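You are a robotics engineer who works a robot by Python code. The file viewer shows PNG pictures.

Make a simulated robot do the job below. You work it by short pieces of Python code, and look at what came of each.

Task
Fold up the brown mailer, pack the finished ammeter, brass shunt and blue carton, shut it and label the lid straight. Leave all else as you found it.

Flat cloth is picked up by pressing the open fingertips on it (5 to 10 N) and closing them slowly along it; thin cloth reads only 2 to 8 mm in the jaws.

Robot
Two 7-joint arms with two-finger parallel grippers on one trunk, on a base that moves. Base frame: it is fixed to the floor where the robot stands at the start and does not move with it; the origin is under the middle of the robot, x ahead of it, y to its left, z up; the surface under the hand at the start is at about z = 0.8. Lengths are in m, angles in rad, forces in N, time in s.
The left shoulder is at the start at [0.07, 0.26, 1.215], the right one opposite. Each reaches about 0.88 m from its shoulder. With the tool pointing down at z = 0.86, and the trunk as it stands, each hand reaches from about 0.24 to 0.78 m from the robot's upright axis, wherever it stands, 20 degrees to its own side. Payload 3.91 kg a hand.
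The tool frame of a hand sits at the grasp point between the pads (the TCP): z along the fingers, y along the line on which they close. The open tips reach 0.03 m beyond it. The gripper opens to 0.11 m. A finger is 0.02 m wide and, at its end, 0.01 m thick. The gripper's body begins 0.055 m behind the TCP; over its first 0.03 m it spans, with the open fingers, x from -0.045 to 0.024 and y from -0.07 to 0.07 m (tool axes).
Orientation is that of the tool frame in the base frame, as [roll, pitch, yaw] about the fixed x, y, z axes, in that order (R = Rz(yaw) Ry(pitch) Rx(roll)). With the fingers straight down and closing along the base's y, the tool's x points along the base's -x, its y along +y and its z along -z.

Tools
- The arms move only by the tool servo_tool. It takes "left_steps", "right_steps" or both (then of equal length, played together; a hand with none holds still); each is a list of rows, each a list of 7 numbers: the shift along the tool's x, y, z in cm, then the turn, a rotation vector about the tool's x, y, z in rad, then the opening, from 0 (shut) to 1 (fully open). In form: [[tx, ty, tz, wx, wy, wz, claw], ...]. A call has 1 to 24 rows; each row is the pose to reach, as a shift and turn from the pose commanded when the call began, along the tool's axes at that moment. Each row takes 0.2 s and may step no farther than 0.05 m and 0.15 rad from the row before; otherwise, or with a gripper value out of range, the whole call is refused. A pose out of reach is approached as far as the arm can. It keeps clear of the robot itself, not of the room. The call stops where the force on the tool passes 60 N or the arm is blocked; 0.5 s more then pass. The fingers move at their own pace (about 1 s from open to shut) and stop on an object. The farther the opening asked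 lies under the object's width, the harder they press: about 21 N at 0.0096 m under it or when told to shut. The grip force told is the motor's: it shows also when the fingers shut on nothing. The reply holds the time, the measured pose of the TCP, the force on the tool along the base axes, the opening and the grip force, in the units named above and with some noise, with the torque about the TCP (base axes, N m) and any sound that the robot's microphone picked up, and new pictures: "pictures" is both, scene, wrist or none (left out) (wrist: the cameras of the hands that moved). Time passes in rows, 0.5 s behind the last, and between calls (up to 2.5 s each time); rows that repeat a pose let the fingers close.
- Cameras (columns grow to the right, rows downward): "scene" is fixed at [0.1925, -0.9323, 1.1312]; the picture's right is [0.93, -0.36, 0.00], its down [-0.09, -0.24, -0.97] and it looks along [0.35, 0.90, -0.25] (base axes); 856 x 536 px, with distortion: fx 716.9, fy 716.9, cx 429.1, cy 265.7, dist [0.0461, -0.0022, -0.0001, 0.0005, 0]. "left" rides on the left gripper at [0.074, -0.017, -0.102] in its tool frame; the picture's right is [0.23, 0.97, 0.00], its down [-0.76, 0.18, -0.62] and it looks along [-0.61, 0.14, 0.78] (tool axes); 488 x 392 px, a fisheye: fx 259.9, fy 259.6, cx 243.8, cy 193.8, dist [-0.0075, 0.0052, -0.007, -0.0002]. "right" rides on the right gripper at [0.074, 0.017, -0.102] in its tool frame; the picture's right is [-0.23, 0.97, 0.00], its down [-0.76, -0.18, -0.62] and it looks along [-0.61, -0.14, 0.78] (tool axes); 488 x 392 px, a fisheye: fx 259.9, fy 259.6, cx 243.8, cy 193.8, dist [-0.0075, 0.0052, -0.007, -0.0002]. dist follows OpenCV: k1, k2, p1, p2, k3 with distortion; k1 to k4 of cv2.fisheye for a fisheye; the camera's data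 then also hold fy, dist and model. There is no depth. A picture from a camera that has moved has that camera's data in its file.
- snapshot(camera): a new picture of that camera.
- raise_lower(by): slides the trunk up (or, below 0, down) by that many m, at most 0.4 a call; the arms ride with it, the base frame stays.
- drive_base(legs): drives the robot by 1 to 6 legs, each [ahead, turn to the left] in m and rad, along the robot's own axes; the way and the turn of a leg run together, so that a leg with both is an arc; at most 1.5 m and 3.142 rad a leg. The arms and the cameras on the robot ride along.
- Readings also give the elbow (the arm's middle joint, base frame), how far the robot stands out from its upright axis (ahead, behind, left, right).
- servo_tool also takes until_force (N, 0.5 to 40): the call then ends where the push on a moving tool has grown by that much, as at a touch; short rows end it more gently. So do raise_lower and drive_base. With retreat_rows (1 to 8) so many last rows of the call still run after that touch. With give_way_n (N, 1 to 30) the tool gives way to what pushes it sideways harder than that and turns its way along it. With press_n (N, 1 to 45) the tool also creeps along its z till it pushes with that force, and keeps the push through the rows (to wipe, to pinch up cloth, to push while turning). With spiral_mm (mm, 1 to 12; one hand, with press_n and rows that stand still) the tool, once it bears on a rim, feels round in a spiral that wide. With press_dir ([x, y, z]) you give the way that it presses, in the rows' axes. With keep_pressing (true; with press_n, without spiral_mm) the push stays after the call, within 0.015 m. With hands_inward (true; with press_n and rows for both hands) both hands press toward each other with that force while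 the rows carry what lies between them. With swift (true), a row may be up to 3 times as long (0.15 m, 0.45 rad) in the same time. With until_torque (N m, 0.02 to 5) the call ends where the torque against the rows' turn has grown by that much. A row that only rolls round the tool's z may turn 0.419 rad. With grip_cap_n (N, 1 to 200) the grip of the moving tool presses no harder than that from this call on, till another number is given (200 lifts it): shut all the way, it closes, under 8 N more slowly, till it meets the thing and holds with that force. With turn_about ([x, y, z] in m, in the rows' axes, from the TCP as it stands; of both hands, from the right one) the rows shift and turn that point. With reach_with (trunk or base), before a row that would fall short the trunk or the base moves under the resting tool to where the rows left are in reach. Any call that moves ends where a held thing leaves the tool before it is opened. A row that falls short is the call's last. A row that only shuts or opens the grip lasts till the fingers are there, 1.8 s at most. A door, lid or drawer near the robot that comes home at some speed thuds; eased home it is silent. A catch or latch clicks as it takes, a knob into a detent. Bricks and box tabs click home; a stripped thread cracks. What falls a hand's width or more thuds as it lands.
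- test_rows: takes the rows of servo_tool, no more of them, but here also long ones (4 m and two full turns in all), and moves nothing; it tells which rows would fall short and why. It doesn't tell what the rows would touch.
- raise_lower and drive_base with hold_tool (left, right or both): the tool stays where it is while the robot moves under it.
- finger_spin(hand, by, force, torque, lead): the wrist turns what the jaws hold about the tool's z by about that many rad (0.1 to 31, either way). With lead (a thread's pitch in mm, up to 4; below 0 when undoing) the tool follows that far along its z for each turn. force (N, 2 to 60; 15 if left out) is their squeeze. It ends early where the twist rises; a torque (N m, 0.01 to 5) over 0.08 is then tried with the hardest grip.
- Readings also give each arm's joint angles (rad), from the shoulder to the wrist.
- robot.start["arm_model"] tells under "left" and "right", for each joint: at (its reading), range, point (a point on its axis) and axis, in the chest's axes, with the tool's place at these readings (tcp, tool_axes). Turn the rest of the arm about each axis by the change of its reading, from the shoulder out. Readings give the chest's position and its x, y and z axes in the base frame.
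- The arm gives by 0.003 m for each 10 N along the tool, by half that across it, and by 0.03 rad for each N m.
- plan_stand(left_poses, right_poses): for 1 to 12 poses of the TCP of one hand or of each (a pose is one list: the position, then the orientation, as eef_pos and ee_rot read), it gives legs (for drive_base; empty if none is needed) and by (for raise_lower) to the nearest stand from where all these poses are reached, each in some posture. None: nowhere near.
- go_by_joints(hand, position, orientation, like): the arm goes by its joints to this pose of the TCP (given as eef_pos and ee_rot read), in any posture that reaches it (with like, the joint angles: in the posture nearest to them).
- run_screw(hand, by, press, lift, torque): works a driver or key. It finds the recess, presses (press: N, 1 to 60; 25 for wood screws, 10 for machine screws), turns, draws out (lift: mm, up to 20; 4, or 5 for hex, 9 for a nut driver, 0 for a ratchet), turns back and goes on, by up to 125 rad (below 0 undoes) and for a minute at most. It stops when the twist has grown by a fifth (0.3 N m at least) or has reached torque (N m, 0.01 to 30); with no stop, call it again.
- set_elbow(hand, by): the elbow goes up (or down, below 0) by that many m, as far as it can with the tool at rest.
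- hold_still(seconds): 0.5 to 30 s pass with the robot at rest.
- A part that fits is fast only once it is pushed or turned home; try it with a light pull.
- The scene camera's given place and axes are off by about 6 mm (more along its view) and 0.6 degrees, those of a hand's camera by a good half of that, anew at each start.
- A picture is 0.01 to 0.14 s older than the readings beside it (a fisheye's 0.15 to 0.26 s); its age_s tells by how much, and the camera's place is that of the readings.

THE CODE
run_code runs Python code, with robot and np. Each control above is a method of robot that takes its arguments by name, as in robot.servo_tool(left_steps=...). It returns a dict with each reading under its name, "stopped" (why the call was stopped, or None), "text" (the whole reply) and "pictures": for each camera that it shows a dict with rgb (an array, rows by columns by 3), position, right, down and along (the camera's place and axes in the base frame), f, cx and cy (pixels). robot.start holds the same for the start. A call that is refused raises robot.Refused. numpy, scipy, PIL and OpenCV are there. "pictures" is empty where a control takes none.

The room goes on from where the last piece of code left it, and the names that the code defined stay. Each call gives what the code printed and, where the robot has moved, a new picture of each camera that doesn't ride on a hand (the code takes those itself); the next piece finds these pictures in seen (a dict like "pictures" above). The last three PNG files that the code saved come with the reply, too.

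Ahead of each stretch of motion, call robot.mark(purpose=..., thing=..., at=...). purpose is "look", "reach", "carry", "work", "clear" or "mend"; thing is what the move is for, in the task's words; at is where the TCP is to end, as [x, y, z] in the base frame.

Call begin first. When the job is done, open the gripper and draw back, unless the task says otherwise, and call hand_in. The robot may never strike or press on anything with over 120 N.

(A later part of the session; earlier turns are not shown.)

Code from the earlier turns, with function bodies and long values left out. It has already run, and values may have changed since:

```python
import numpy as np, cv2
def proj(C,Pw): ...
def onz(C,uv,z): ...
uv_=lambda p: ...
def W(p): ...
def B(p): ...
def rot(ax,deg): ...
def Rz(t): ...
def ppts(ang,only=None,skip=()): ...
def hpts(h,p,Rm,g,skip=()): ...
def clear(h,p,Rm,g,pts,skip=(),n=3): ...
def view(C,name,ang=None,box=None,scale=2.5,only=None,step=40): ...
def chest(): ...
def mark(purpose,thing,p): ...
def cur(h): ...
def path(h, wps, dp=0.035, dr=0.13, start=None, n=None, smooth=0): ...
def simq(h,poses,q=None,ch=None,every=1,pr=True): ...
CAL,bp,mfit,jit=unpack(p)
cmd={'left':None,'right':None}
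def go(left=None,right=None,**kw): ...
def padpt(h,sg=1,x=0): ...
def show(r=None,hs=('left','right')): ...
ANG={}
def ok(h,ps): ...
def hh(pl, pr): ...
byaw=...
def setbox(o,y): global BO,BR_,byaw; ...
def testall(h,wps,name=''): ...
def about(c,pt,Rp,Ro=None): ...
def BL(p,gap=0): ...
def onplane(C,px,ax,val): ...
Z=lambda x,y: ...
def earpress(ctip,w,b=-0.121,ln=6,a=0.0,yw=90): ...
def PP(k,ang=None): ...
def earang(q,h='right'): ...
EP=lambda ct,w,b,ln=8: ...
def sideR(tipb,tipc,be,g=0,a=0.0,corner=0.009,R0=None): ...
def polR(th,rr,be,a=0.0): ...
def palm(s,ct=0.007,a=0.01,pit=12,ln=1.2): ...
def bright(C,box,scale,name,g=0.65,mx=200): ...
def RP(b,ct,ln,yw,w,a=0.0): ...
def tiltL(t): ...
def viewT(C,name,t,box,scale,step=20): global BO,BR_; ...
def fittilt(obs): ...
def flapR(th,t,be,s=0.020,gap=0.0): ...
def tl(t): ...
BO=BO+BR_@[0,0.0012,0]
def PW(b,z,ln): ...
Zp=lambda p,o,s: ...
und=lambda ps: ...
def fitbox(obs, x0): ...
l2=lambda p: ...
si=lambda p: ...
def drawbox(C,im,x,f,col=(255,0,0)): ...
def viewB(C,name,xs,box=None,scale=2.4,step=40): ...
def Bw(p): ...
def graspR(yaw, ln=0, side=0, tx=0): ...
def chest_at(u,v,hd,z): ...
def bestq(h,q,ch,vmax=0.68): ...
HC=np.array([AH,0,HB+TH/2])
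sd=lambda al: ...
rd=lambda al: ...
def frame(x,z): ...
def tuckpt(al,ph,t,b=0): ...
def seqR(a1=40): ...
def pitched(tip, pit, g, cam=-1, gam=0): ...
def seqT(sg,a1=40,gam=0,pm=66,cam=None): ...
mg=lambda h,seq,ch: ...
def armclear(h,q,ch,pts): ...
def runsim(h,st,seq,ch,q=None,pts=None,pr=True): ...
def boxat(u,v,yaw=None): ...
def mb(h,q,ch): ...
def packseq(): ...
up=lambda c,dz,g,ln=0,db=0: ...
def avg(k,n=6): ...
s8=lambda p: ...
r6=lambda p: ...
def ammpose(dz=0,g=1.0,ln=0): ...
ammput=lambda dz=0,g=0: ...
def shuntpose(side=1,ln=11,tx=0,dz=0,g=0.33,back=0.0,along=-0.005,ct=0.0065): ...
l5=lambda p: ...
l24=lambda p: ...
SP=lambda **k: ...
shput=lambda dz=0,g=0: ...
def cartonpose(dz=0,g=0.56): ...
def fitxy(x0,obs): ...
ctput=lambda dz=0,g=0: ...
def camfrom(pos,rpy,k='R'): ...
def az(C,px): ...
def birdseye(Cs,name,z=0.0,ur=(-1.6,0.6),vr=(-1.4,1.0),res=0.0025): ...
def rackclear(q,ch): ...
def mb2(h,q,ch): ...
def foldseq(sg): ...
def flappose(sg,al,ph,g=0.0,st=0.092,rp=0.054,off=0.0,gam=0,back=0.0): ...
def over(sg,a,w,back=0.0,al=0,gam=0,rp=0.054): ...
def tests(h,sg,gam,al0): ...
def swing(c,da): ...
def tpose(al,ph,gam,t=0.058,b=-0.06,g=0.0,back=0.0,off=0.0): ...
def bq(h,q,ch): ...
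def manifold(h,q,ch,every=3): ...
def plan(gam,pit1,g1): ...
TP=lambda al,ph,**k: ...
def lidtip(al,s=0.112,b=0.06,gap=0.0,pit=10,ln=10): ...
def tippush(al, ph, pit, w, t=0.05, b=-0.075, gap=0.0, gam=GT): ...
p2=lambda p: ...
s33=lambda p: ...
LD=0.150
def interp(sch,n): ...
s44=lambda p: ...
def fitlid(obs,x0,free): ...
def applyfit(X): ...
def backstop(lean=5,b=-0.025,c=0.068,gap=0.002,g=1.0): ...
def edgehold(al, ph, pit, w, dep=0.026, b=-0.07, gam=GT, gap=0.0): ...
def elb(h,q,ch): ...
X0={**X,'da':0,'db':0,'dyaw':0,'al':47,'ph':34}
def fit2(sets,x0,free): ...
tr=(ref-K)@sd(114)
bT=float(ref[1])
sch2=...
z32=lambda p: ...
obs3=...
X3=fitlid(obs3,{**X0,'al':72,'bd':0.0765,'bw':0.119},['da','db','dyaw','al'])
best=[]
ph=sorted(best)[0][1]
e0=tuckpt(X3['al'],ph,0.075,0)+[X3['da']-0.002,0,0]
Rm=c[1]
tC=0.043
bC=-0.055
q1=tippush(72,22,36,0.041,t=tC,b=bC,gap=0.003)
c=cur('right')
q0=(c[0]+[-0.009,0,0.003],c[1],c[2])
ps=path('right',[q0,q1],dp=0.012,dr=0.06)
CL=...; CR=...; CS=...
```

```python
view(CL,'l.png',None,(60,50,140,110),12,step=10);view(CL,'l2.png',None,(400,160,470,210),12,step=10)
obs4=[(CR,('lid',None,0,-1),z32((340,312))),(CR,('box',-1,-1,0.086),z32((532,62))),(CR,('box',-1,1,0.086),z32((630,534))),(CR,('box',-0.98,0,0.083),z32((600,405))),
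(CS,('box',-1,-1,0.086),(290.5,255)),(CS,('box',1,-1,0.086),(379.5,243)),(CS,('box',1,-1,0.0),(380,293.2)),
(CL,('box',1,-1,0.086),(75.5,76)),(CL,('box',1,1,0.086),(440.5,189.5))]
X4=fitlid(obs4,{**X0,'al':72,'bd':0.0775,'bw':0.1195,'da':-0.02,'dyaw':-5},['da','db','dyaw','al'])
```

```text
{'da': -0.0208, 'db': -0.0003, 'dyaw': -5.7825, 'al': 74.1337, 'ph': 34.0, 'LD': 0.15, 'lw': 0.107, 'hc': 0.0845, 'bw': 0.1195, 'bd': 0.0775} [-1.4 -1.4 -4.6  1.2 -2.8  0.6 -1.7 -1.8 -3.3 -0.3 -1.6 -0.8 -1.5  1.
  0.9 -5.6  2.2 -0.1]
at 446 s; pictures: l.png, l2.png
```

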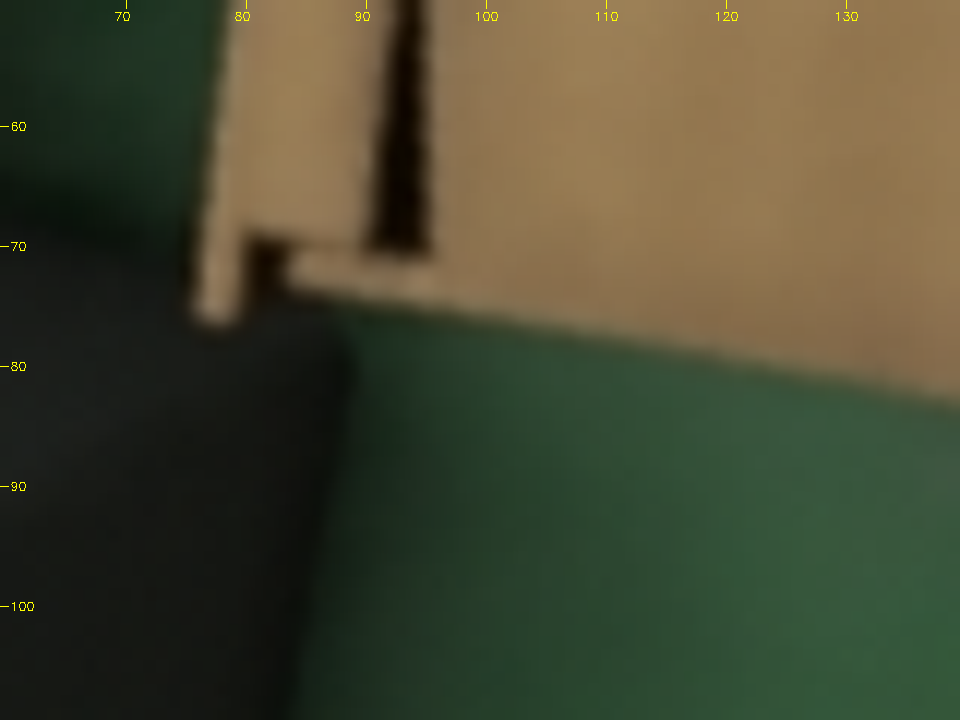

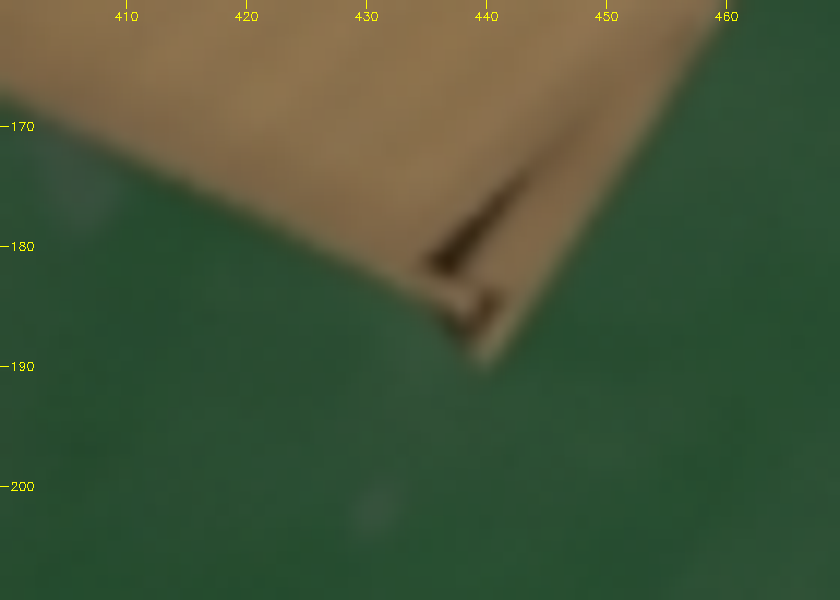

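```python
Xa=fitlid([o for o in obs4 if o[0] is not CR],{**X4},['da','db','dyaw'])
Xb=fitlid([o for o in obs4 if o[0] is CR],{**X4},['da','db','dyaw','al'])
print(CAL)
print([B(onz(CL,px,0.885)).round(4)[:2] for px in[(90,75),(135,82.5),(410,172),(430,183)]])
```

```text
{'da': -0.019, 'db': -0.0019, 'dyaw': -5.2368, 'al': 74.1337, 'ph': 34.0, 'LD': 0.15, 'lw': 0.107, 'hc': 0.0845, 'bw': 0.1195, 'bd': 0.0775} [-0.7 -0.3  0.4 -1.   0.4  0.8 -0.6  0.1  1.   0.6]
{'da': -0.0235, 'db': -0.0013, 'dyaw': -5.6815, 'al': 73.755, 'ph': 34.0, 'LD': 0.15, 'lw': 0.107, 'hc': 0.0845, 'bw': 0.1195, 'bd': 0.0775} [ 0.2  0.2 -0.3  0.1 -0.9  1.2  0.9 -1.3]
{'L': array([ 0.00156686, -0.0003607 , -0.00202067, -0.00062123,  0.0032535 ,
       -0.00376208]), 'R': array([ 0.00237334,  0.0011658 ,  0.00125212, -0.00153357,  0.00356502,
       -0.00307606]), 'S': array([ 0.00861661, -0.0024459 ,  0.01352765,  0.0065836 ,  0.00024614,
       -0.00673376])}
[array([ 0.0467, -0.1191]), array([ 0.0488, -0.0934]), array([0.0639, 0.071 ]), array([0.0671, 0.0947])]
at 446 s; pictures: none, as the robot has not moved
```

```python
BO_old=(BO.copy(),byaw)
applyfit({**Xb,'ph':22})
best=[]
for ph in np.arange(0,50,1.0):
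    Pp=proj(CR,np.array([W(tuckpt(Xb['al'],ph,t,-0.102)-[0.001,0,0]) for t in np.linspace(0,0.062,60)]))
    best.append((round(sum(np.linalg.norm(Pp-np.array(z32(q)),axis=1).min() for q in[(450,418),(560,520),(650,618)]),1),ph))
print(sorted(best)[:3]);ph=sorted(best)[0][1];ANG.update(tuck=ph)
c=cur('right');K=tuckpt(Xb['al'],ph,0);u=padpt('right',-1,0.01);print('upper tip t,n',(u-K)@sd(Xb['al']+ph),(u-K)@rd(Xb['al']+ph),u)
e0=tuckpt(Xb['al'],ph,0.075,0);Rm=c[1]
for x in(-0.01,0,0.01):
    bb=(x-((e0-c[0])@Rm[:,0]))/Rm[1,0];print('edge in tool',(Rm.T@(e0+[0,bb,0]-c[0])).round(4),round(bb,4))
print(c[1].round(3),np.degrees(byaw),uv_(BO));show()
view(bright(CR,0,0,0),'r.png',ANG,(60,0,400,260),3.2,only=['lid','tuck','oR','front','dR'],step=20)
```

```text
[(np.float64(10.3), np.float64(0.0)), (np.float64(15.5), np.float64(1.0)), (np.float64(20.8), np.float64(2.0))]
upper tip t,n 0.006083387344276607 -0.0023294194848736322 [-0.072  -0.0619  0.1304]
edge in tool [-0.01    0.0239 -0.0227] -0.0847
edge in tool [ 0.      0.0249 -0.0314] -0.098
edge in tool [ 0.01    0.0258 -0.0401] -0.1112
[[ 0.429 -0.809  0.402]
 [-0.752 -0.073  0.655]
 [-0.5   -0.583 -0.64 ]] 14.225497168643498 [0.4592 0.1644 0.8   ]
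l p [ 0.1144 -0.0205  0.0989] z [-0.029  0.004 -1.   ] x [-1.   -0.09  0.03] F [-0.   0.3 -0.7] M [-0.02 -0.01 -0.03] w 0.1094 g 0.0 
   q [ 1.48 -0.12 -2.19  0.53 -1.18  0.48  2.44] el [0.35 0.21 1.23]
r p [-0.1061 -0.0756  0.1418] z [ 0.402  0.655 -0.64 ] x [ 0.43 -0.75 -0.5 ] F [-0.4 -0.1  2.1] M [ 0.06 -0.15 -0.09] w 0.0427 g 2.5 
   q [ 0.47  0.15 -0.73  2.01 -1.17 -0.96  0.33] el [ 0.21 -0.29  0.96]
t 445.6 chest z 1.2807
at 446 s; pictures: r.png
```

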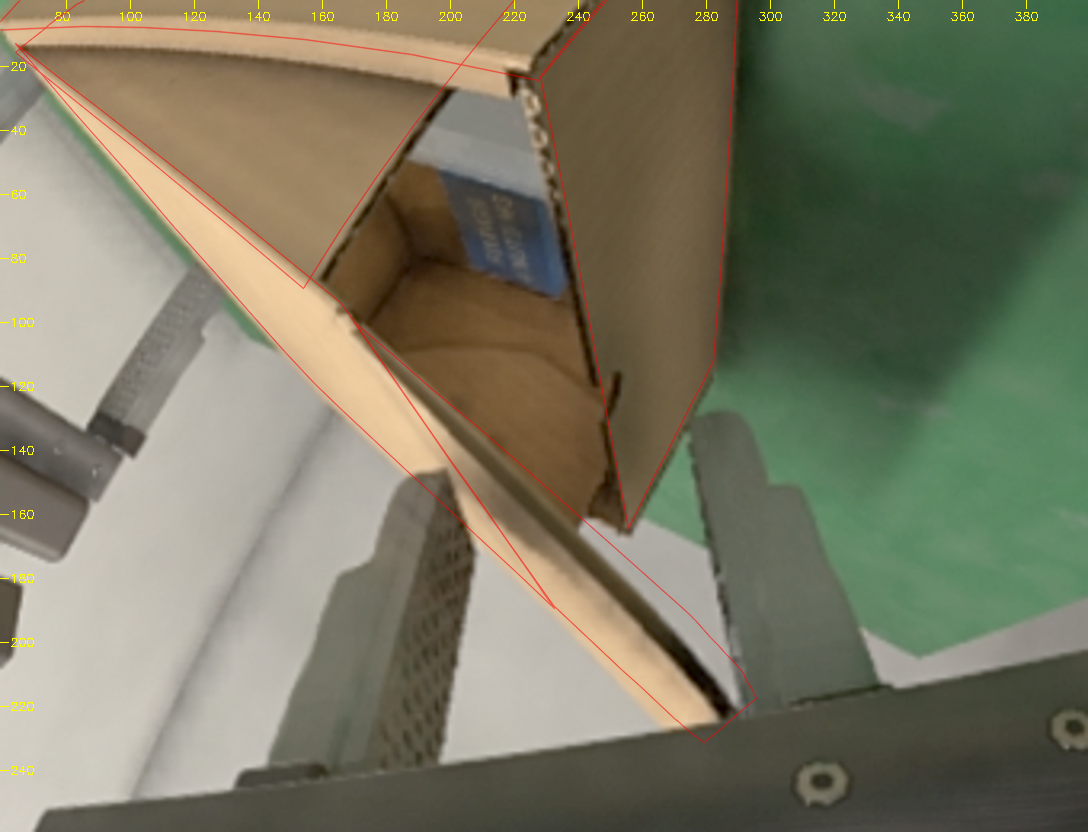

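```python
C2=avg('R',4);g1=cv2.cvtColor(CR['rgb'],cv2.COLOR_RGB2GRAY).astype(np.float32);g2=cv2.cvtColor(C2['rgb'],cv2.COLOR_RGB2GRAY).astype(np.float32)
print('shift',cv2.phaseCorrelate(g1[0:120,150:300].copy(),g2[0:120,150:300].copy()),B(C2['position'])-B(CR['position']),C2.get('age_s'))
from scipy.optimize import fsolve
def cagew(dl,t): return (0.075-t)*np.sin(np.radians(dl))+0.003*np.cos(np.radians(dl))
def cagesim(al,ph,dl,t,err=(0,0),dw=0,tau2=0.18,tau1=0):
    pit=al+ph-dl;P=tuckpt(al,ph,t)-0.0015*rd(al+ph)+[err[0],0,err[1]];w=cagew(dl,t)+dw
    def f(x):
        a,p=x;return [((P-tuckpt(a,p,0))@rd(a+p)+0.0015)*100,((tuckpt(a,p,0.075)+0.0015*rd(a+p)-P)@rd(pit)-w)*100]
    x,_,ier,_=fsolve(f,[al,ph],full_output=True);a,p=x;tt=(P-tuckpt(a,p,0))@sd(a+p);d=np.radians(a+p-pit);pr_=np.radians(p)
    br=tt-0.075*np.cos(d)*np.cos(pr_)/np.cos(pr_-d);Fn=(tau2+(tau2-tau1)*0.5*np.cos(d)/np.cos(pr_-d))/br
    return None if ier!=1 else (round(a),round(p),round(np.degrees(d)),round(tt*1000),round((0.075-tt)*np.cos(d)*1000),round(Fn))
for dl,t in((65,0.043),(70,0.038),(62,0.048)):
    print(dl,t,round(cagew(dl,t),4))
    for al,ph in((70,33),(66,45),(58,66),(52,86),(47,110)):
        print('  ',al,ph,[cagesim(al,ph,dl,t,e,tau2=min(0.18,(ph-22)*0.006)) for e in((0,0),(0.005,0),(-0.005,0),(0,0.005),(0,-0.005))])
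```

```text
shift ((-0.01564217634778231, -0.019856199176423672), 1.00820300271776) [0. 0. 0.] 0.214
65 0.043 0.0303
   70 33 [(70, 33, 65, 43, 14, 7), (66, 49, 77, 45, 7, 2), None, None, (70, 39, 71, 44, 10, 4)]
   66 45 [(66, 45, 65, 43, 14, 9), (63, 57, 74, 44, 8, 5), None, (66, 37, 57, 41, 18, 29), (67, 49, 70, 44, 11, 6)]
   58 66 [(58, 66, 65, 43, 14, 7), (56, 75, 71, 44, 10, 6), (61, 54, 56, 41, 19, 15), (57, 62, 60, 42, 17, 9), (59, 69, 69, 44, 11, 6)]
   52 86 [(52, 86, 65, 43, 14, 5), (50, 93, 70, 44, 11, 5), (54, 78, 59, 42, 17, 7), (51, 83, 61, 42, 16, 6), (53, 89, 69, 44, 11, 5)]
   47 110 [(47, 110, 65, 43, 14, 4), (46, 116, 70, 44, 11, 4), (48, 104, 60, 42, 16, 4), (46, 107, 61, 42, 16, 4), (49, 113, 69, 44, 11, 4)]
70 0.038 0.0358
   70 33 [(70, 33, 70, 38, 13, 7), (66, 50, 83, 39, 4, 2), None, None, (70, 39, 76, 39, 8, 3)]
   66 45 [(66, 45, 70, 38, 13, 9), (63, 58, 80, 39, 6, 5), None, None, (67, 50, 75, 39, 9, 6)]
   58 66 [(58, 66, 70, 38, 13, 8), (56, 75, 77, 39, 8, 6), (61, 52, 59, 35, 21, 21), (58, 61, 64, 37, 17, 10), (59, 70, 75, 39, 10, 6)]
   52 86 [(52, 86, 70, 38, 13, 6), (50, 93, 76, 39, 9, 5), (54, 77, 63, 36, 17, 8), (51, 82, 65, 37, 16, 7), (53, 89, 75, 39, 10, 5)]
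   47 110 [(47, 110, 70, 38, 13, 4), (46, 116, 75, 39, 9, 4), (48, 103, 65, 37, 16, 5), (46, 106, 65, 37, 16, 5), (49, 113, 75, 39, 9, 4)]
62 0.048 0.0252
   70 33 [(70, 33, 62, 48, 13, 6), (66, 48, 73, 50, 7, 2), None, None, (70, 38, 67, 49, 10, 4)]
   66 45 [(66, 45, 62, 48, 13, 8), (63, 56, 70, 49, 9, 5), None, (66, 39, 56, 47, 16, 14), (67, 49, 66, 49, 11, 6)]
   58 66 [(58, 66, 62, 48, 13, 7), (56, 74, 68, 49, 10, 5), (61, 56, 55, 46, 17, 11), (57, 62, 58, 47, 15, 8), (59, 69, 66, 49, 11, 6)]
   52 86 [(52, 86, 62, 48, 13, 5), (50, 92, 67, 49, 10, 4), (54, 79, 57, 47, 15, 6), (51, 83, 58, 47, 15, 6), (53, 88, 66, 49, 11, 5)]
   47 110 [(47, 110, 62, 48, 13, 4), (46, 115, 66, 49, 11, 3), (48, 104, 58, 47, 15, 4), (46, 107, 58, 47, 15, 4), (49, 112, 66, 49, 11, 4)]
at 446 s; pictures: none, as the robot has not moved
```

```python
wl=np.array([B(onz(CL,px,0.885)) for px in[(90,75),(135,82.5),(410,172),(430,183)]]);k1,k0=np.polyfit(wl[:,1],wl[:,0],1);print(wl.round(4),k1,k0)
qB=backstop(1.5,b=-0.03,c=0.070,gap=k0-0.03*k1-0.0787+0.001);qB=(qB[0],rot('c',-np.degrees(k1))@qB[1],1.0);print(qB[0],cur('left')[0])
tC=0.046;bC=-0.055
q1=tippush(71,30,38,0.056,t=tC,b=bC,gap=0.0)
c=cur('right');q0=(c[0],c[1],0.058/0.11)
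pr=[q0]+path('right',[q1],start=q0,dp=0.01,dr=0.06)
pl=[cur('left')]+path('left',[qB],n=len(pr)-1)
print(len(pr),q1[0]-c[0]);simq('right',pr,every=99)
mark('mend','tuck flap of the mailer lid',q1[0])
if ok('right',pr) and ok('left',pl):
    r=go(left=pl,right=pr+[pr[-1]]*2);show(r)
    ANG.update(lid=71,tuck=30)
    CS=avg('S',4);CL=avg('L',4);CR=avg('R',4)
    view(CS,'s.png',ANG,(200,140,410,310),5,only=['lid','tuck','oR','front','dR'],step=20)
    view(bright(CR,0,0,0),'r.png',ANG,(60,0,400,260),3.2,only=['lid','tuck','oR','front','dR'],step=20)
    view(CL,'l.png',ANG,None,2.2,only=['lid','tuck','back'])
```

```text
[[ 0.0815 -0.1102  0.085 ]
 [ 0.0811 -0.0845  0.085 ]
 [ 0.0799  0.0806  0.085 ]
 [ 0.0807  0.1045  0.085 ]] -0.005399259907583512 0.08079738347922137
[ 0.09274124 -0.03        0.09972795] [ 0.11444663 -0.02052713  0.09891453]
6 [-0.04438431  0.00999188 -0.00956285]
   5 e0.000 [ 0.28  0.14 -0.81  2.13 -0.8  -1.17  0.01] el [ 0.14 -0.29  0.92]
  > stops so far: 2, the hardest at 108 N
l p [ 0.0929 -0.0295  0.1007] z [-0.025 -0.003 -1.   ] x [-1.   -0.01  0.03] F [0.1 0.7 0.1] M [-0.   -0.04  0.  ] w 0.1094 g 0.2 
   q [ 1.51 -0.02 -2.05  0.79 -1.19  0.3   2.47] el [0.36 0.25 1.24]
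r p [-0.1501 -0.0652  0.1326] z [ 0.481  0.615 -0.624] x [ 0.38 -0.79 -0.49] F [ 0.2 -0.5  0.6] M [ 0.02 -0.03  0.01] w 0.0569 g 0.6 
   q [ 0.29  0.13 -0.8   2.13 -0.86 -1.17  0.07] el [ 0.15 -0.28  0.92]
t 447.6 chest z 1.2807
at 448 s; pictures: scene, s.png, r.png, l.png
```

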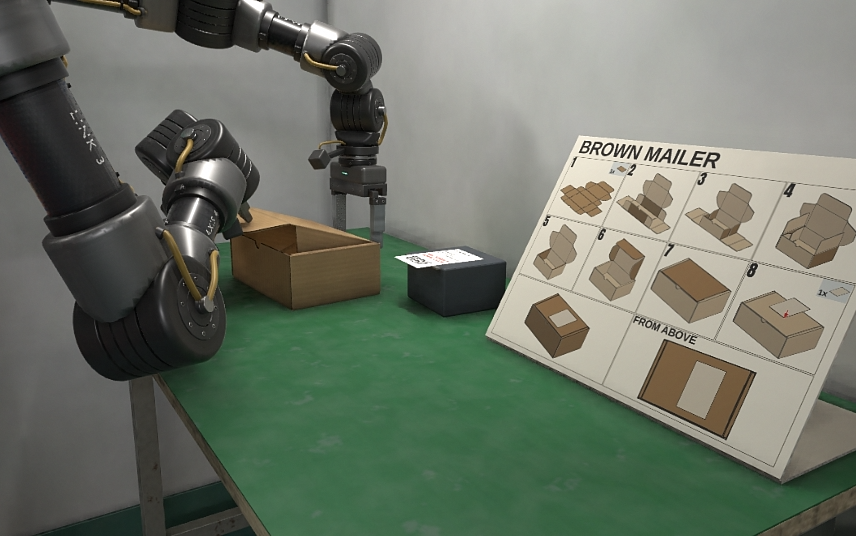

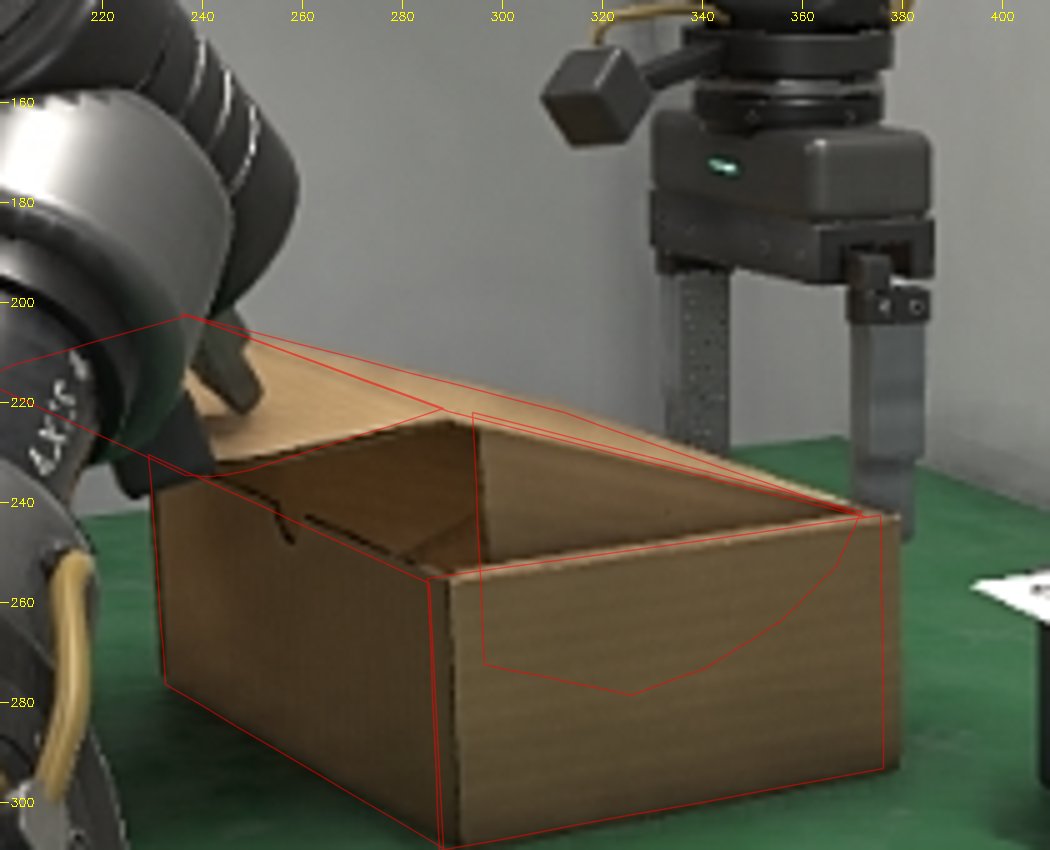

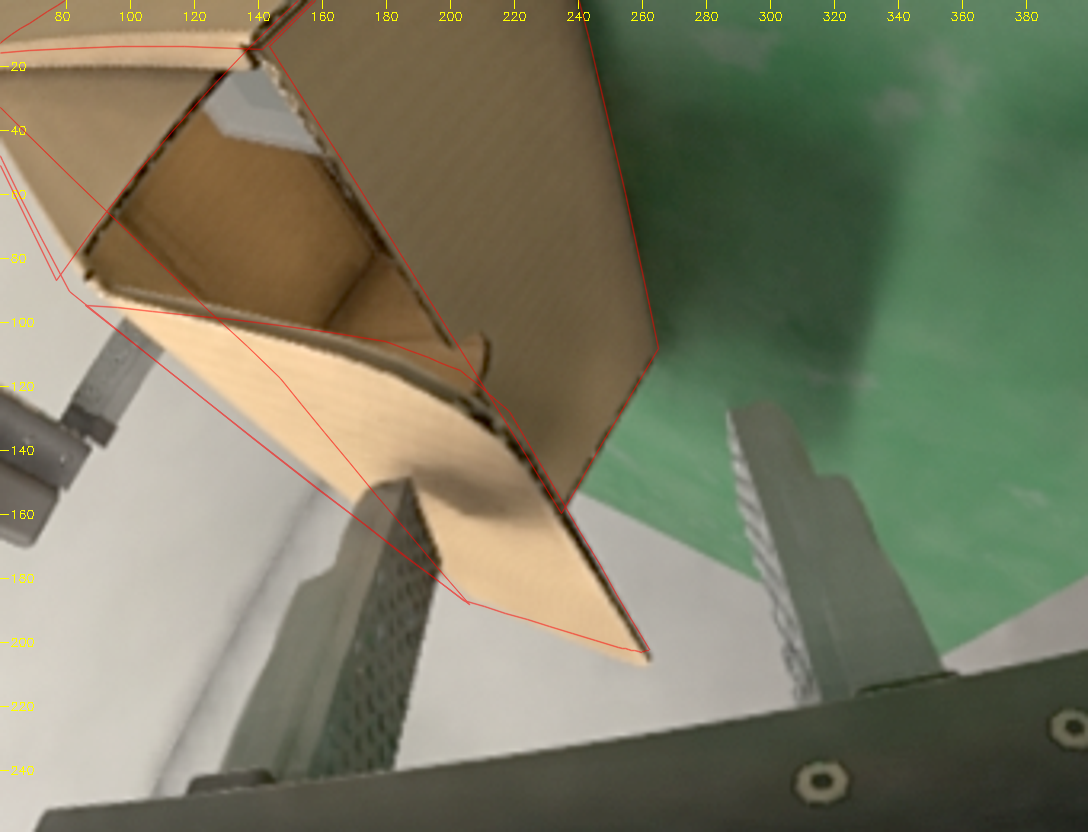

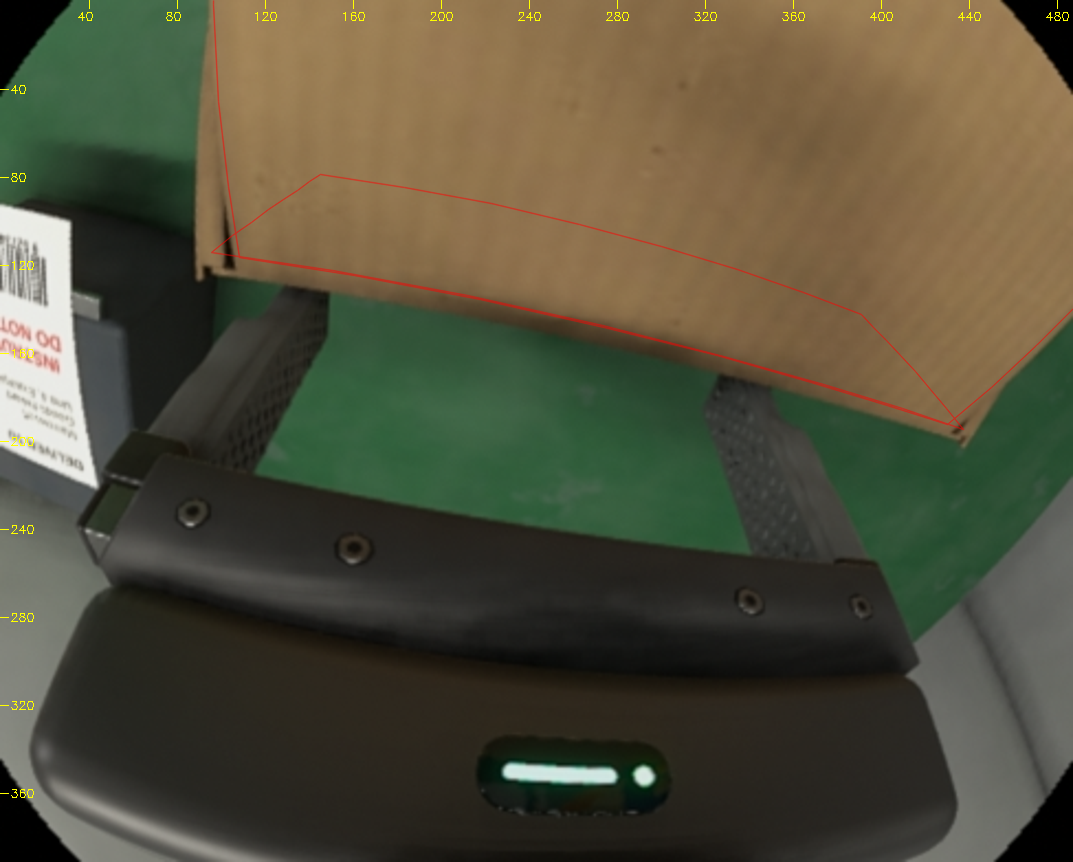

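```python
obs5=[(CR,('lid',None,0,-1),z32((86,276))),(CR,('box',-1,-1,0.086),z32((252,40))),(CR,('box',-1,1,0.086),z32((565,508))),(CR,('box',-0.98,0,0.083),z32((467,372))),(CR,('box',-1,1,0.0),z32((657,352)))]
X5=fitlid(obs5,{**X0,'al':72,'bd':0.0775,'bw':0.1195},['da','db','dyaw','al'])
def fitph(C,pxs,X,ts=(0,0.062),b=-0.102):
    best=[]
    for ph in np.arange(0,140,1.0):
        Pp=proj(C,np.array([W(Rz(np.radians(X['dyaw']))@(tuckpt(X['al'],ph,t,b)-[0.001,0,0])+[X['da'],X['db'],0]) for t in np.linspace(*ts,80)]))
        best.append((round(float(sum(np.linalg.norm(Pp-np.array(q),axis=1).min() for q in pxs)),1),ph))
    return sorted(best)[:3]
print(fitph(CR,[z32(q) for q in[(200,306),(300,332),(385,360)]],X5))
print(padpt('right',-1,0.01),padpt('right',1,0.01))
```

```text
{'da': 0.0013, 'db': -0.0003, 'dyaw': -0.6871, 'al': 72.766, 'ph': 34.0, 'LD': 0.15, 'lw': 0.107, 'hc': 0.0845, 'bw': 0.1195, 'bd': 0.0775} [ 0.9  0.8 -0.7 -0.9 -2.5  4.3  0.4 -1.5  0.4 -0.3]
[(4.4, np.float64(24.0)), (5.4, np.float64(25.0)), (7.0, np.float64(23.0))]
[-0.1089 -0.0546  0.1267] [-0.1549 -0.0547  0.0912]
at 448 s; pictures: none, as the robot has not moved
```

```python
setbox(W(np.array([0.0018,0,0])),byaw+np.radians(-0.4));cmd['left']=cmd['right']=None
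wC=0.027
def cage(al,ph,dl,w=wC,b=bC):
    t=0.075-(w-0.003*np.cos(np.radians(dl)))/np.sin(np.radians(dl))
    return tippush(al,ph,al+ph-dl,w,t=t,b=b)
ksC=[(72.8,25,59),(72.3,31,59.5),(70.5,38,60),(68,44,60),(65.3,50,60),(62.5,56,60),(60,62,60)]
seq=[cage(*k) for k in ksC]
c=cur('right');pr=path('right',[seq[0]],n=3)+seq[1:]
for k,s in zip(ksC,seq): print(k,s[0].round(3),clear('right',*s,ppts({**ANG,'lid':k[0],'tuck':k[1]}),n=3),round(hpts('right',*s)[:,2].min(),3))
mark('work','tuck flap of the mailer lid',seq[-1][0])
if ok('right',pr):
    r=go(right=pr+[pr[-1]]*2,until_force=25);show(r)
    ANG.update(lid=60,tuck=62)
    CS=avg('S',4);CL=avg('L',4);CR=avg('R',4)
    view(CS,'s.png',ANG,(200,140,410,310),5,only=['lid','tuck','oR','front','dR'],step=20)
    view(bright(CR,0,0,0),'r.png',ANG,(60,0,400,260),3.2,only=['lid','tuck','oR','front','dR'],step=20)
```

```text
(72.8, 25, 59) [-0.14  -0.066  0.139] [(-0.0002, 'tip+', 'tuck'), (0.0012, 'tip-', 'tuck'), (0.0076, 'fin+', 'tuck')] 0.101
(72.3, 31, 59.5) [-0.141 -0.066  0.133] [(-0.0002, 'tip+', 'tuck'), (0.0012, 'tip-', 'tuck'), (0.0079, 'fin+', 'tuck')] 0.096
(70.5, 38, 60) [-0.139 -0.066  0.131] [(-0.0002, 'tip+', 'tuck'), (0.0011, 'tip-', 'tuck'), (0.0082, 'fin+', 'tuck')] 0.094
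(68, 44, 60) [-0.136 -0.066  0.133] [(-0.0002, 'tip+', 'tuck'), (0.0011, 'tip-', 'tuck'), (0.0082, 'fin+', 'tuck')] 0.095
(65.3, 50, 60) [-0.133 -0.066  0.135] [(-0.0002, 'tip+', 'tuck'), (0.0011, 'tip-', 'tuck'), (0.0083, 'fin+', 'tuck')] 0.094
(62.5, 56, 60) [-0.129 -0.066  0.137] [(-0.0002, 'tip+', 'tuck'), (0.0011, 'tip-', 'tuck'), (0.0083, 'fin+', 'tuck')] 0.093
(60, 62, 60) [-0.125 -0.066  0.139] [(-0.0002, 'tip+', 'tuck'), (0.0011, 'tip-', 'tuck'), (0.0083, 'fin+', 'tuck')] 0.09
  > stops so far: 2, the hardest at 108 N
l p [ 0.0912 -0.0287  0.0995] z [-0.024 -0.005 -1.   ] x [-1.   -0.01  0.02] F [ 1.4 -0.2  0.7] M [ 0.   -0.03 -0.01] w 0.1094 g 0.1 
   q [ 1.51 -0.02 -2.05  0.79 -1.19  0.3   2.47] el [0.36 0.25 1.24]
r p [-0.1248 -0.0646  0.1386] z [ 0.696  0.614 -0.373] x [ 0.54 -0.79 -0.29] F [-0.8 -0.4  0.2] M [ 0.01 -0.03  0.  ] w 0.027 g 0.8 
   q [ 0.13  0.16 -1.02  2.07  0.3  -0.85 -1.19] el [ 0.08 -0.29  0.91]
t 450.3 chest z 1.2805
at 450 s; pictures: scene, s.png, r.png
```

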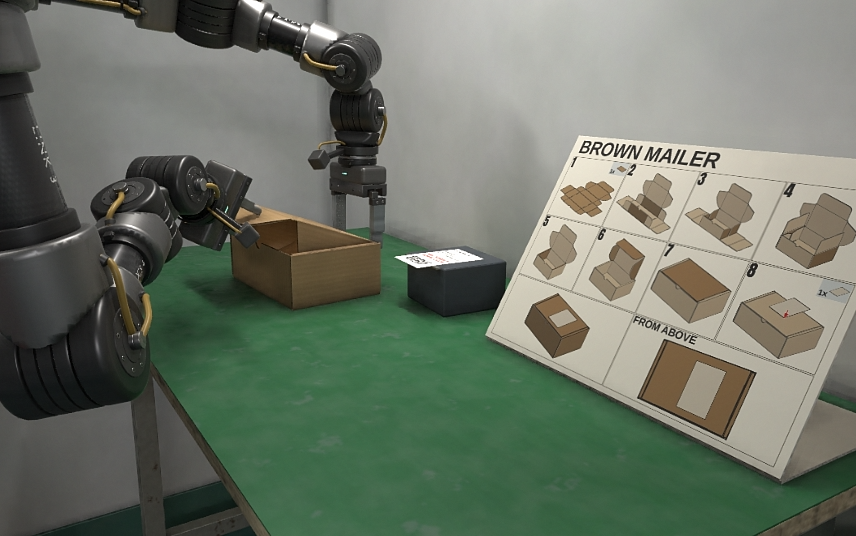

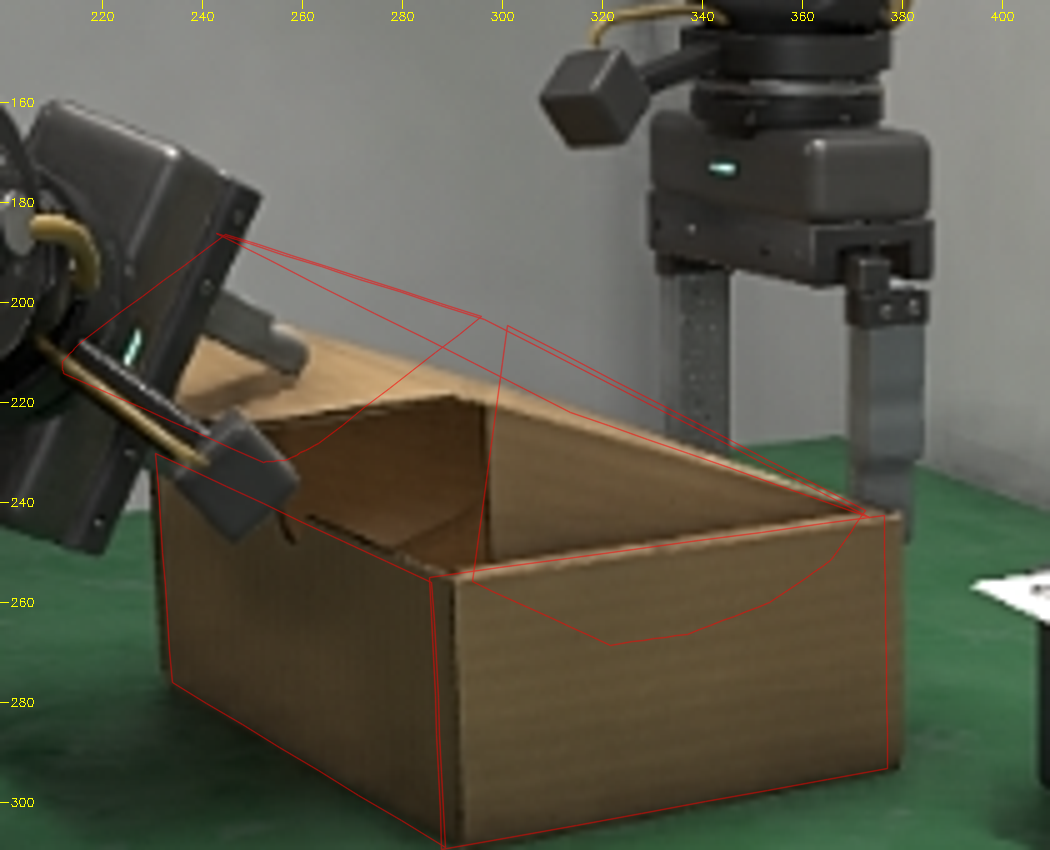

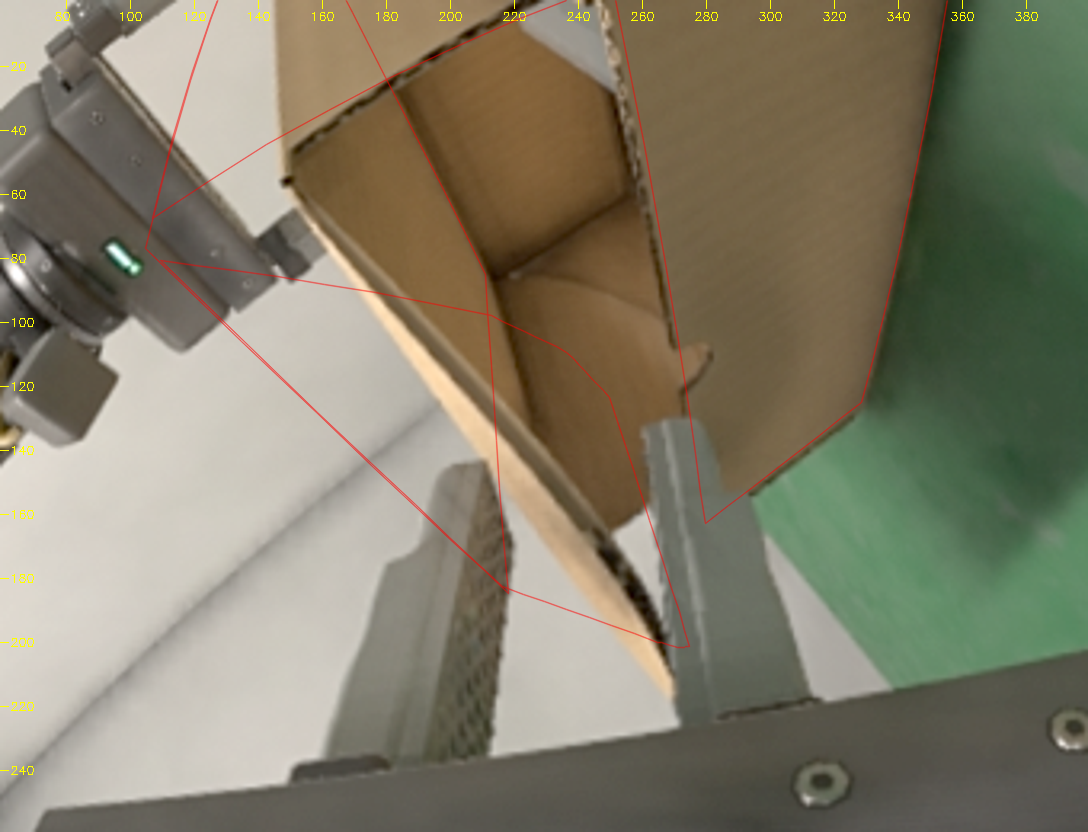

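```python
obs6=[(CR,('lid',None,0,-1),z32((286,182))),(CR,('box',-0.98,0,0.083),z32((677,372))),(CR,('box',-1,1,0.0),z32((863,402))),(CR,('box',0.97,0.913,0.083),z32((497,276)))]
X6=fitlid(obs6,{**X0,'al':70,'bd':0.0775,'bw':0.1195},['da','db','al'])
print(fitph(CR,[z32(q) for q in[(400,312),(500,428),(575,512)]],X6))
def ik2(Ea,Ec):
    d=np.array([Ea,0,Ec])-HC;r=np.linalg.norm(d);ph=np.degrees(np.arccos((r*r-LD**2-0.075**2)/(2*LD*0.075)))
    return np.degrees(np.arctan2(-d[0],d[2]))-np.degrees(np.arctan2(0.075*np.sin(np.radians(ph)),LD+0.075*np.cos(np.radians(ph)))),ph
def palm(al,ph,pit,w,gam,b,dep=0.0):
    Rm=pitched(np.zeros(3),pit,0,-1,gam)[1];e=tuckpt(al,ph,0.075,b)
    return (e-Rm@[0.024,w/2-0.001,-0.055+0.0015/np.cos(np.radians(gam))+dep],Rm,w/0.11)
L0=cur('left')
for gam,bc in((38,-0.07),(45,-0.075),(30,-0.06),(22,-0.02),(15,-0.01),(10,0.0)):
    print('gam',gam,bc)
    for al,ph,pit in((50,100,78),(45,122,80),(43,133,86)):
        s=palm(al,ph,pit,0.088,gam,bc);P_=ppts({**ANG,'lid':al,'tuck':ph})
        print('   ',al,ph,clear('right',*s,{k:v for k,v in P_.items() if k!='tuck'},n=3),clear('right',*s,{'t':P_['tuck']},skip=('body','fin+'),n=1),hh(L0,s))
    runsim('right',cur('right'),[palm(68,30,72,0.088,gam,bc),palm(50,100,78,0.088,gam,bc),palm(43,133,86,0.088,gam,bc)],chest(),pts=ppts({**ANG,'lid':45,'tuck':120},only=['front','oR']))
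```

```text
{'da': 0.0011, 'db': 0.0, 'dyaw': 0.0, 'al': 70.2304, 'ph': 34.0, 'LD': 0.15, 'lw': 0.107, 'hc': 0.0845, 'bw': 0.1195, 'bd': 0.0775} [ 0.2  0.3  0.9 -0.9 -0.   1.4 -3.2 -0. ]
[(18.2, np.float64(22.0)), (18.4, np.float64(21.0)), (22.3, np.float64(23.0))]
gam 38 -0.07
    50 100 [(0.0066, 'body', 'front'), (0.0139, 'fin-', 'lid'), (0.0139, 'tip-', 'lid')] [(0.0139, 'fin-', 't')] (0.0134, 'R:tip-', 'L:cam')
    45 122 [(0.0043, 'body', 'lid'), (0.0104, 'fin-', 'lid'), (0.0108, 'body', 'front')] [(0.0104, 'fin-', 't')] (0.0007, 'R:fin-', 'L:cam')
    43 133 [(0.0007, 'body', 'lid'), (0.0103, 'fin-', 'lid'), (0.0106, 'body', 'iR')] [(0.0103, 'fin-', 't')] (-0.005, 'R:fin-', 'L:cam')
   0 e0.000 m0.43 [ 0.17  0.03 -1.06  1.93  0.4  -0.7  -1.38] elv-0.24 (0.116, 'wr2') (0.0189, 'tip+', 'front')
   1 e0.000 m0.44 [ 0.28  0.04 -1.02  1.75  0.31 -0.52 -1.28] elv-0.25 (0.064, 'wr2') (0.0066, 'body', 'front')
   2 e0.000 m0.44 [ 0.35  0.04 -1.01  1.63  0.3  -0.35 -1.29] elv-0.24 (0.041, 'wr2') (0.0076, 'body', 'front')
gam 45 -0.075
    50 100 [(0.0065, 'body', 'front'), (0.0139, 'fin-', 'lid'), (0.0139, 'tip-', 'lid')] [(0.0116, 'tip+', 't')] (0.0172, 'R:tip-', 'L:cam')
    45 122 [(0.0045, 'body', 'lid'), (0.0104, 'fin-', 'lid'), (0.0108, 'body', 'front')] [(0.0104, 'fin-', 't')] (0.0007, 'R:fin-', 'L:cam')
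    43 133 [(0.001, 'body', 'lid'), (0.0031, 'body', 'dR'), (0.0082, 'body', 'iR')] [(0.0103, 'fin-', 't')] (-0.005, 'R:fin-', 'L:cam')
   0 e0.000 m0.48 [ 0.23  0.12 -1.05  1.96  0.2  -0.66 -1.16] elv-0.28 (0.112, 'wr2') (0.0249, 'tip+', 'front')
   1 e0.000 m0.52 [ 0.32  0.12 -1.02  1.78  0.14 -0.48 -1.13] elv-0.27 (0.06, 'wr2') (0.0065, 'body', 'front')
   2 e0.000 m0.51 [ 0.39  0.11 -1.01  1.65  0.15 -0.31 -1.17] elv-0.27 (0.038, 'wr2') (0.0088, 'body', 'oR')
gam 30 -0.06
    50 100 [(0.0064, 'body', 'front'), (0.0139, 'fin-', 'lid'), (0.014, 'fin+', 'front')] [(0.0139, 'fin-', 't')] (0.0117, 'R:fin-', 'L:cam')
    45 122 [(0.0043, 'body', 'lid'), (0.0104, 'fin-', 'lid'), (0.0108, 'body', 'front')] [(0.0104, 'fin-', 't')] (0.0007, 'R:fin-', 'L:cam')
    43 133 [(0.0005, 'body', 'lid'), (0.0093, 'cam', 'dR'), (0.0102, 'tip+', 'lid')] [(0.0103, 'fin-', 't')] (-0.0041, 'R:fin-', 'L:cam')
   0 e0.000 m0.32 [ 0.13 -0.09 -1.08  1.88  0.65 -0.68 -1.62] elv-0.20 (0.12, 'wr2') (0.015, 'tip+', 'front')
   1 e0.000 m0.33 [ 0.24 -0.06 -1.03  1.7   0.51 -0.53 -1.46] elv-0.20 (0.067, 'wr2') (0.0064, 'body', 'front')
   2 e0.000 m0.34 [ 0.32 -0.06 -1.02  1.57  0.48 -0.36 -1.42] elv-0.21 (0.043, 'wr2') (0.0076, 'body', 'front')
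gam 22 -0.02
    50 100 [(0.0064, 'body', 'front'), (0.0139, 'fin-', 'lid'), (0.014, 'fin+', 'front')] [(0.0137, 'cam', 't')] (0.0411, 'R:fin-', 'L:cam')
    45 122 [(0.0029, 'cam', 'dR'), (0.0042, 'body', 'lid'), (0.0104, 'fin-', 'lid')] [(0.0104, 'fin-', 't')] (0.0232, 'R:body', 'L:cam')
    43 133 [(-0.0056, 'cam', 'dR'), (0.0003, 'body', 'lid'), (0.0056, 'tip+', 'lid')] [(0.0103, 'fin-', 't')] (0.0192, 'R:tip-', 'L:flange')
   0 e0.000 m0.14 [ 0.12 -0.26 -1.13  1.7   0.89 -0.58 -1.78] elv-0.13 (0.122, 'wr2') (0.0142, 'tip+', 'front')
   1 e0.000 m0.15 [ 0.24 -0.24 -1.07  1.53  0.74 -0.46 -1.6 ] elv-0.14 (0.069, 'wr2') (0.0064, 'body', 'front')
   2 e0.000 m0.17 [ 0.32 -0.23 -1.05  1.39  0.68 -0.31 -1.53] elv-0.14 (0.043, 'wr2') (0.0076, 'body', 'front')
gam 15 -0.01
    50 100 [(0.0066, 'body', 'front'), (0.0139, 'fin-', 'lid'), (0.014, 'fin+', 'front')] [(0.0139, 'fin-', 't')] (0.0433, 'R:tip-', 'L:flange')
    45 122 [(0.0045, 'body', 'lid'), (0.0104, 'fin-', 'lid'), (0.0108, 'body', 'front')] [(0.0104, 'fin-', 't')] (0.022, 'R:tip-', 'L:body')
    43 133 [(0.0008, 'body', 'lid'), (0.0018, 'tip+', 'lid'), (0.0087, 'cam', 'dR')] [(0.0103, 'fin-', 't')] (0.016, 'R:tip-', 'L:body')
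   0 e0.000 m0.06 [ 0.15 -0.34 -1.18  1.59  1.07 -0.53 -1.84] elv-0.11 (0.122, 'wr2') (0.0131, 'tip+', 'front')
   1 e0.000 m0.07 [ 0.26 -0.32 -1.12  1.41  0.92 -0.43 -1.64] elv-0.11 (0.069, 'wr2') (0.0066, 'body', 'front')
   2 e0.000 m0.09 [ 0.35 -0.31 -1.1   1.27  0.86 -0.29 -1.54] elv-0.11 (0.044, 'wr2') (0.0076, 'body', 'front')
gam 10 0.0
    50 100 [(0.0064, 'body', 'front'), (0.0139, 'fin-', 'lid'), (0.014, 'fin+', 'front')] [(0.0129, 'aux', 't')] (0.0426, 'R:tip-', 'L:flange')
    45 122 [(0.0042, 'body', 'lid'), (0.0104, 'fin-', 'lid'), (0.0108, 'body', 'front')] [(0.0103, 'aux', 't')] (0.0192, 'R:tip-', 'L:body')
    43 133 [(0.0003, 'body', 'lid'), (0.0009, 'tip+', 'lid'), (0.0097, 'aux', 'lid')] [(0.0096, 'aux', 't')] (0.0132, 'R:tip-', 'L:body')
   0 e0.000 m0.02 [ 0.25 -0.38 -1.31  1.46  1.28 -0.56 -1.78] elv-0.09 (0.121, 'wr2') (0.0132, 'tip+', 'front')
   1 e0.000 m0.03 [ 0.36 -0.35 -1.26  1.28  1.12 -0.49 -1.56] elv-0.09 (0.068, 'wr2') (0.0064, 'body', 'front')
   2 e0.000 m0.04 [ 0.44 -0.36 -1.25  1.12  1.06 -0.36 -1.43] elv-0.09 (0.043, 'wr2') (0.0076, 'body', 'front')
at 450 s; pictures: none, as the robot has not moved
```

```python
L0=cur('left');tipL=L0[0]+L0[1]@[0.01,0,0.03];print(tipL)
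def Llean(deg,db):
    q=about(L0,tipL,rot('b',deg));return (q[0]+[0,db,0],q[1],1.0)
wP=0.096
for deg,db in((8,0),(8,-0.012),(12,0),(12,-0.01),(15,0)):
    q=Llean(deg,db);print(deg,db,q[1][:,2].round(2),[hh(q,palm(al,ph,pit,wP,42,-0.072)) for al,ph,pit in((44,122,80),(42.5,134,87))])
    runsim('left',L0,[q],chest());testall('left',[q])
```

```text
[ 0.08049198 -0.02903009  0.06976609]
8 0 [-0.16 -0.   -0.99] [(0.01, 'R:tip-', 'L:cam'), (0.0064, 'R:fin-', 'L:cam')]
   0 e0.000 m0.02 [ 1.48 -0.22 -2.54  0.47 -1.05  0.89  2.49] elv0.21 None None
 every row is in reach
8 -0.012 [-0.16 -0.   -0.99] [(0.0181, 'R:fin-', 'L:cam'), (0.0155, 'R:fin-', 'L:cam')]
   0 e0.002 m0.02 [ 1.48 -0.24 -2.55  0.47 -1.04  0.9   2.52] elv0.20 None None
 every row is in reach
12 0 [-0.23 -0.   -0.97] [(0.0161, 'R:tip-', 'L:cam'), (0.0134, 'R:tip-', 'L:cam')]
   0 e0.015 m0.02 [ 1.48 -0.22 -2.55  0.45 -1.06  0.97  2.47] elv0.21 None None
 left hand would fall short: row 1 (row 1: joint 3 at its end (1 is at the shoulder); short by 0.002 m and 0.07 rad; another posture of the arm reaches the last pose; with reach_with the robot looks for a place from which the rows are in reach)
12 -0.01 [-0.23 -0.   -0.97] [(0.023, 'R:fin-', 'L:cam'), (0.0199, 'R:fin-', 'L:cam')]
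   0 e0.017 m0.02 [ 1.52 -0.2  -2.55  0.57 -0.95  0.94  2.61] elv0.20 None None
 left hand would fall short: row 1 (row 1: joint 3 at its end (1 is at the shoulder); short by 0.004 m and 0.07 rad; another posture of the arm reaches the last pose; with reach_with the robot looks for a place from which the rows are in reach)
15 0 [-0.28 -0.   -0.96] [(0.021, 'R:tip-', 'L:cam'), (0.0184, 'R:tip-', 'L:cam')]
   0 e0.027 m0.02 [ 1.51 -0.2  -2.55  0.55 -0.98  1.    2.57] elv0.19 None None
 left hand would fall short: row 1 (row 1: joint 3 at its end (1 is at the shoulder); short by 0.004 m and 0.122 rad; another posture of the arm reaches the last pose; with reach_with the robot looks for a place from which the rows are in reach)
at 450 s; pictures: scene
```

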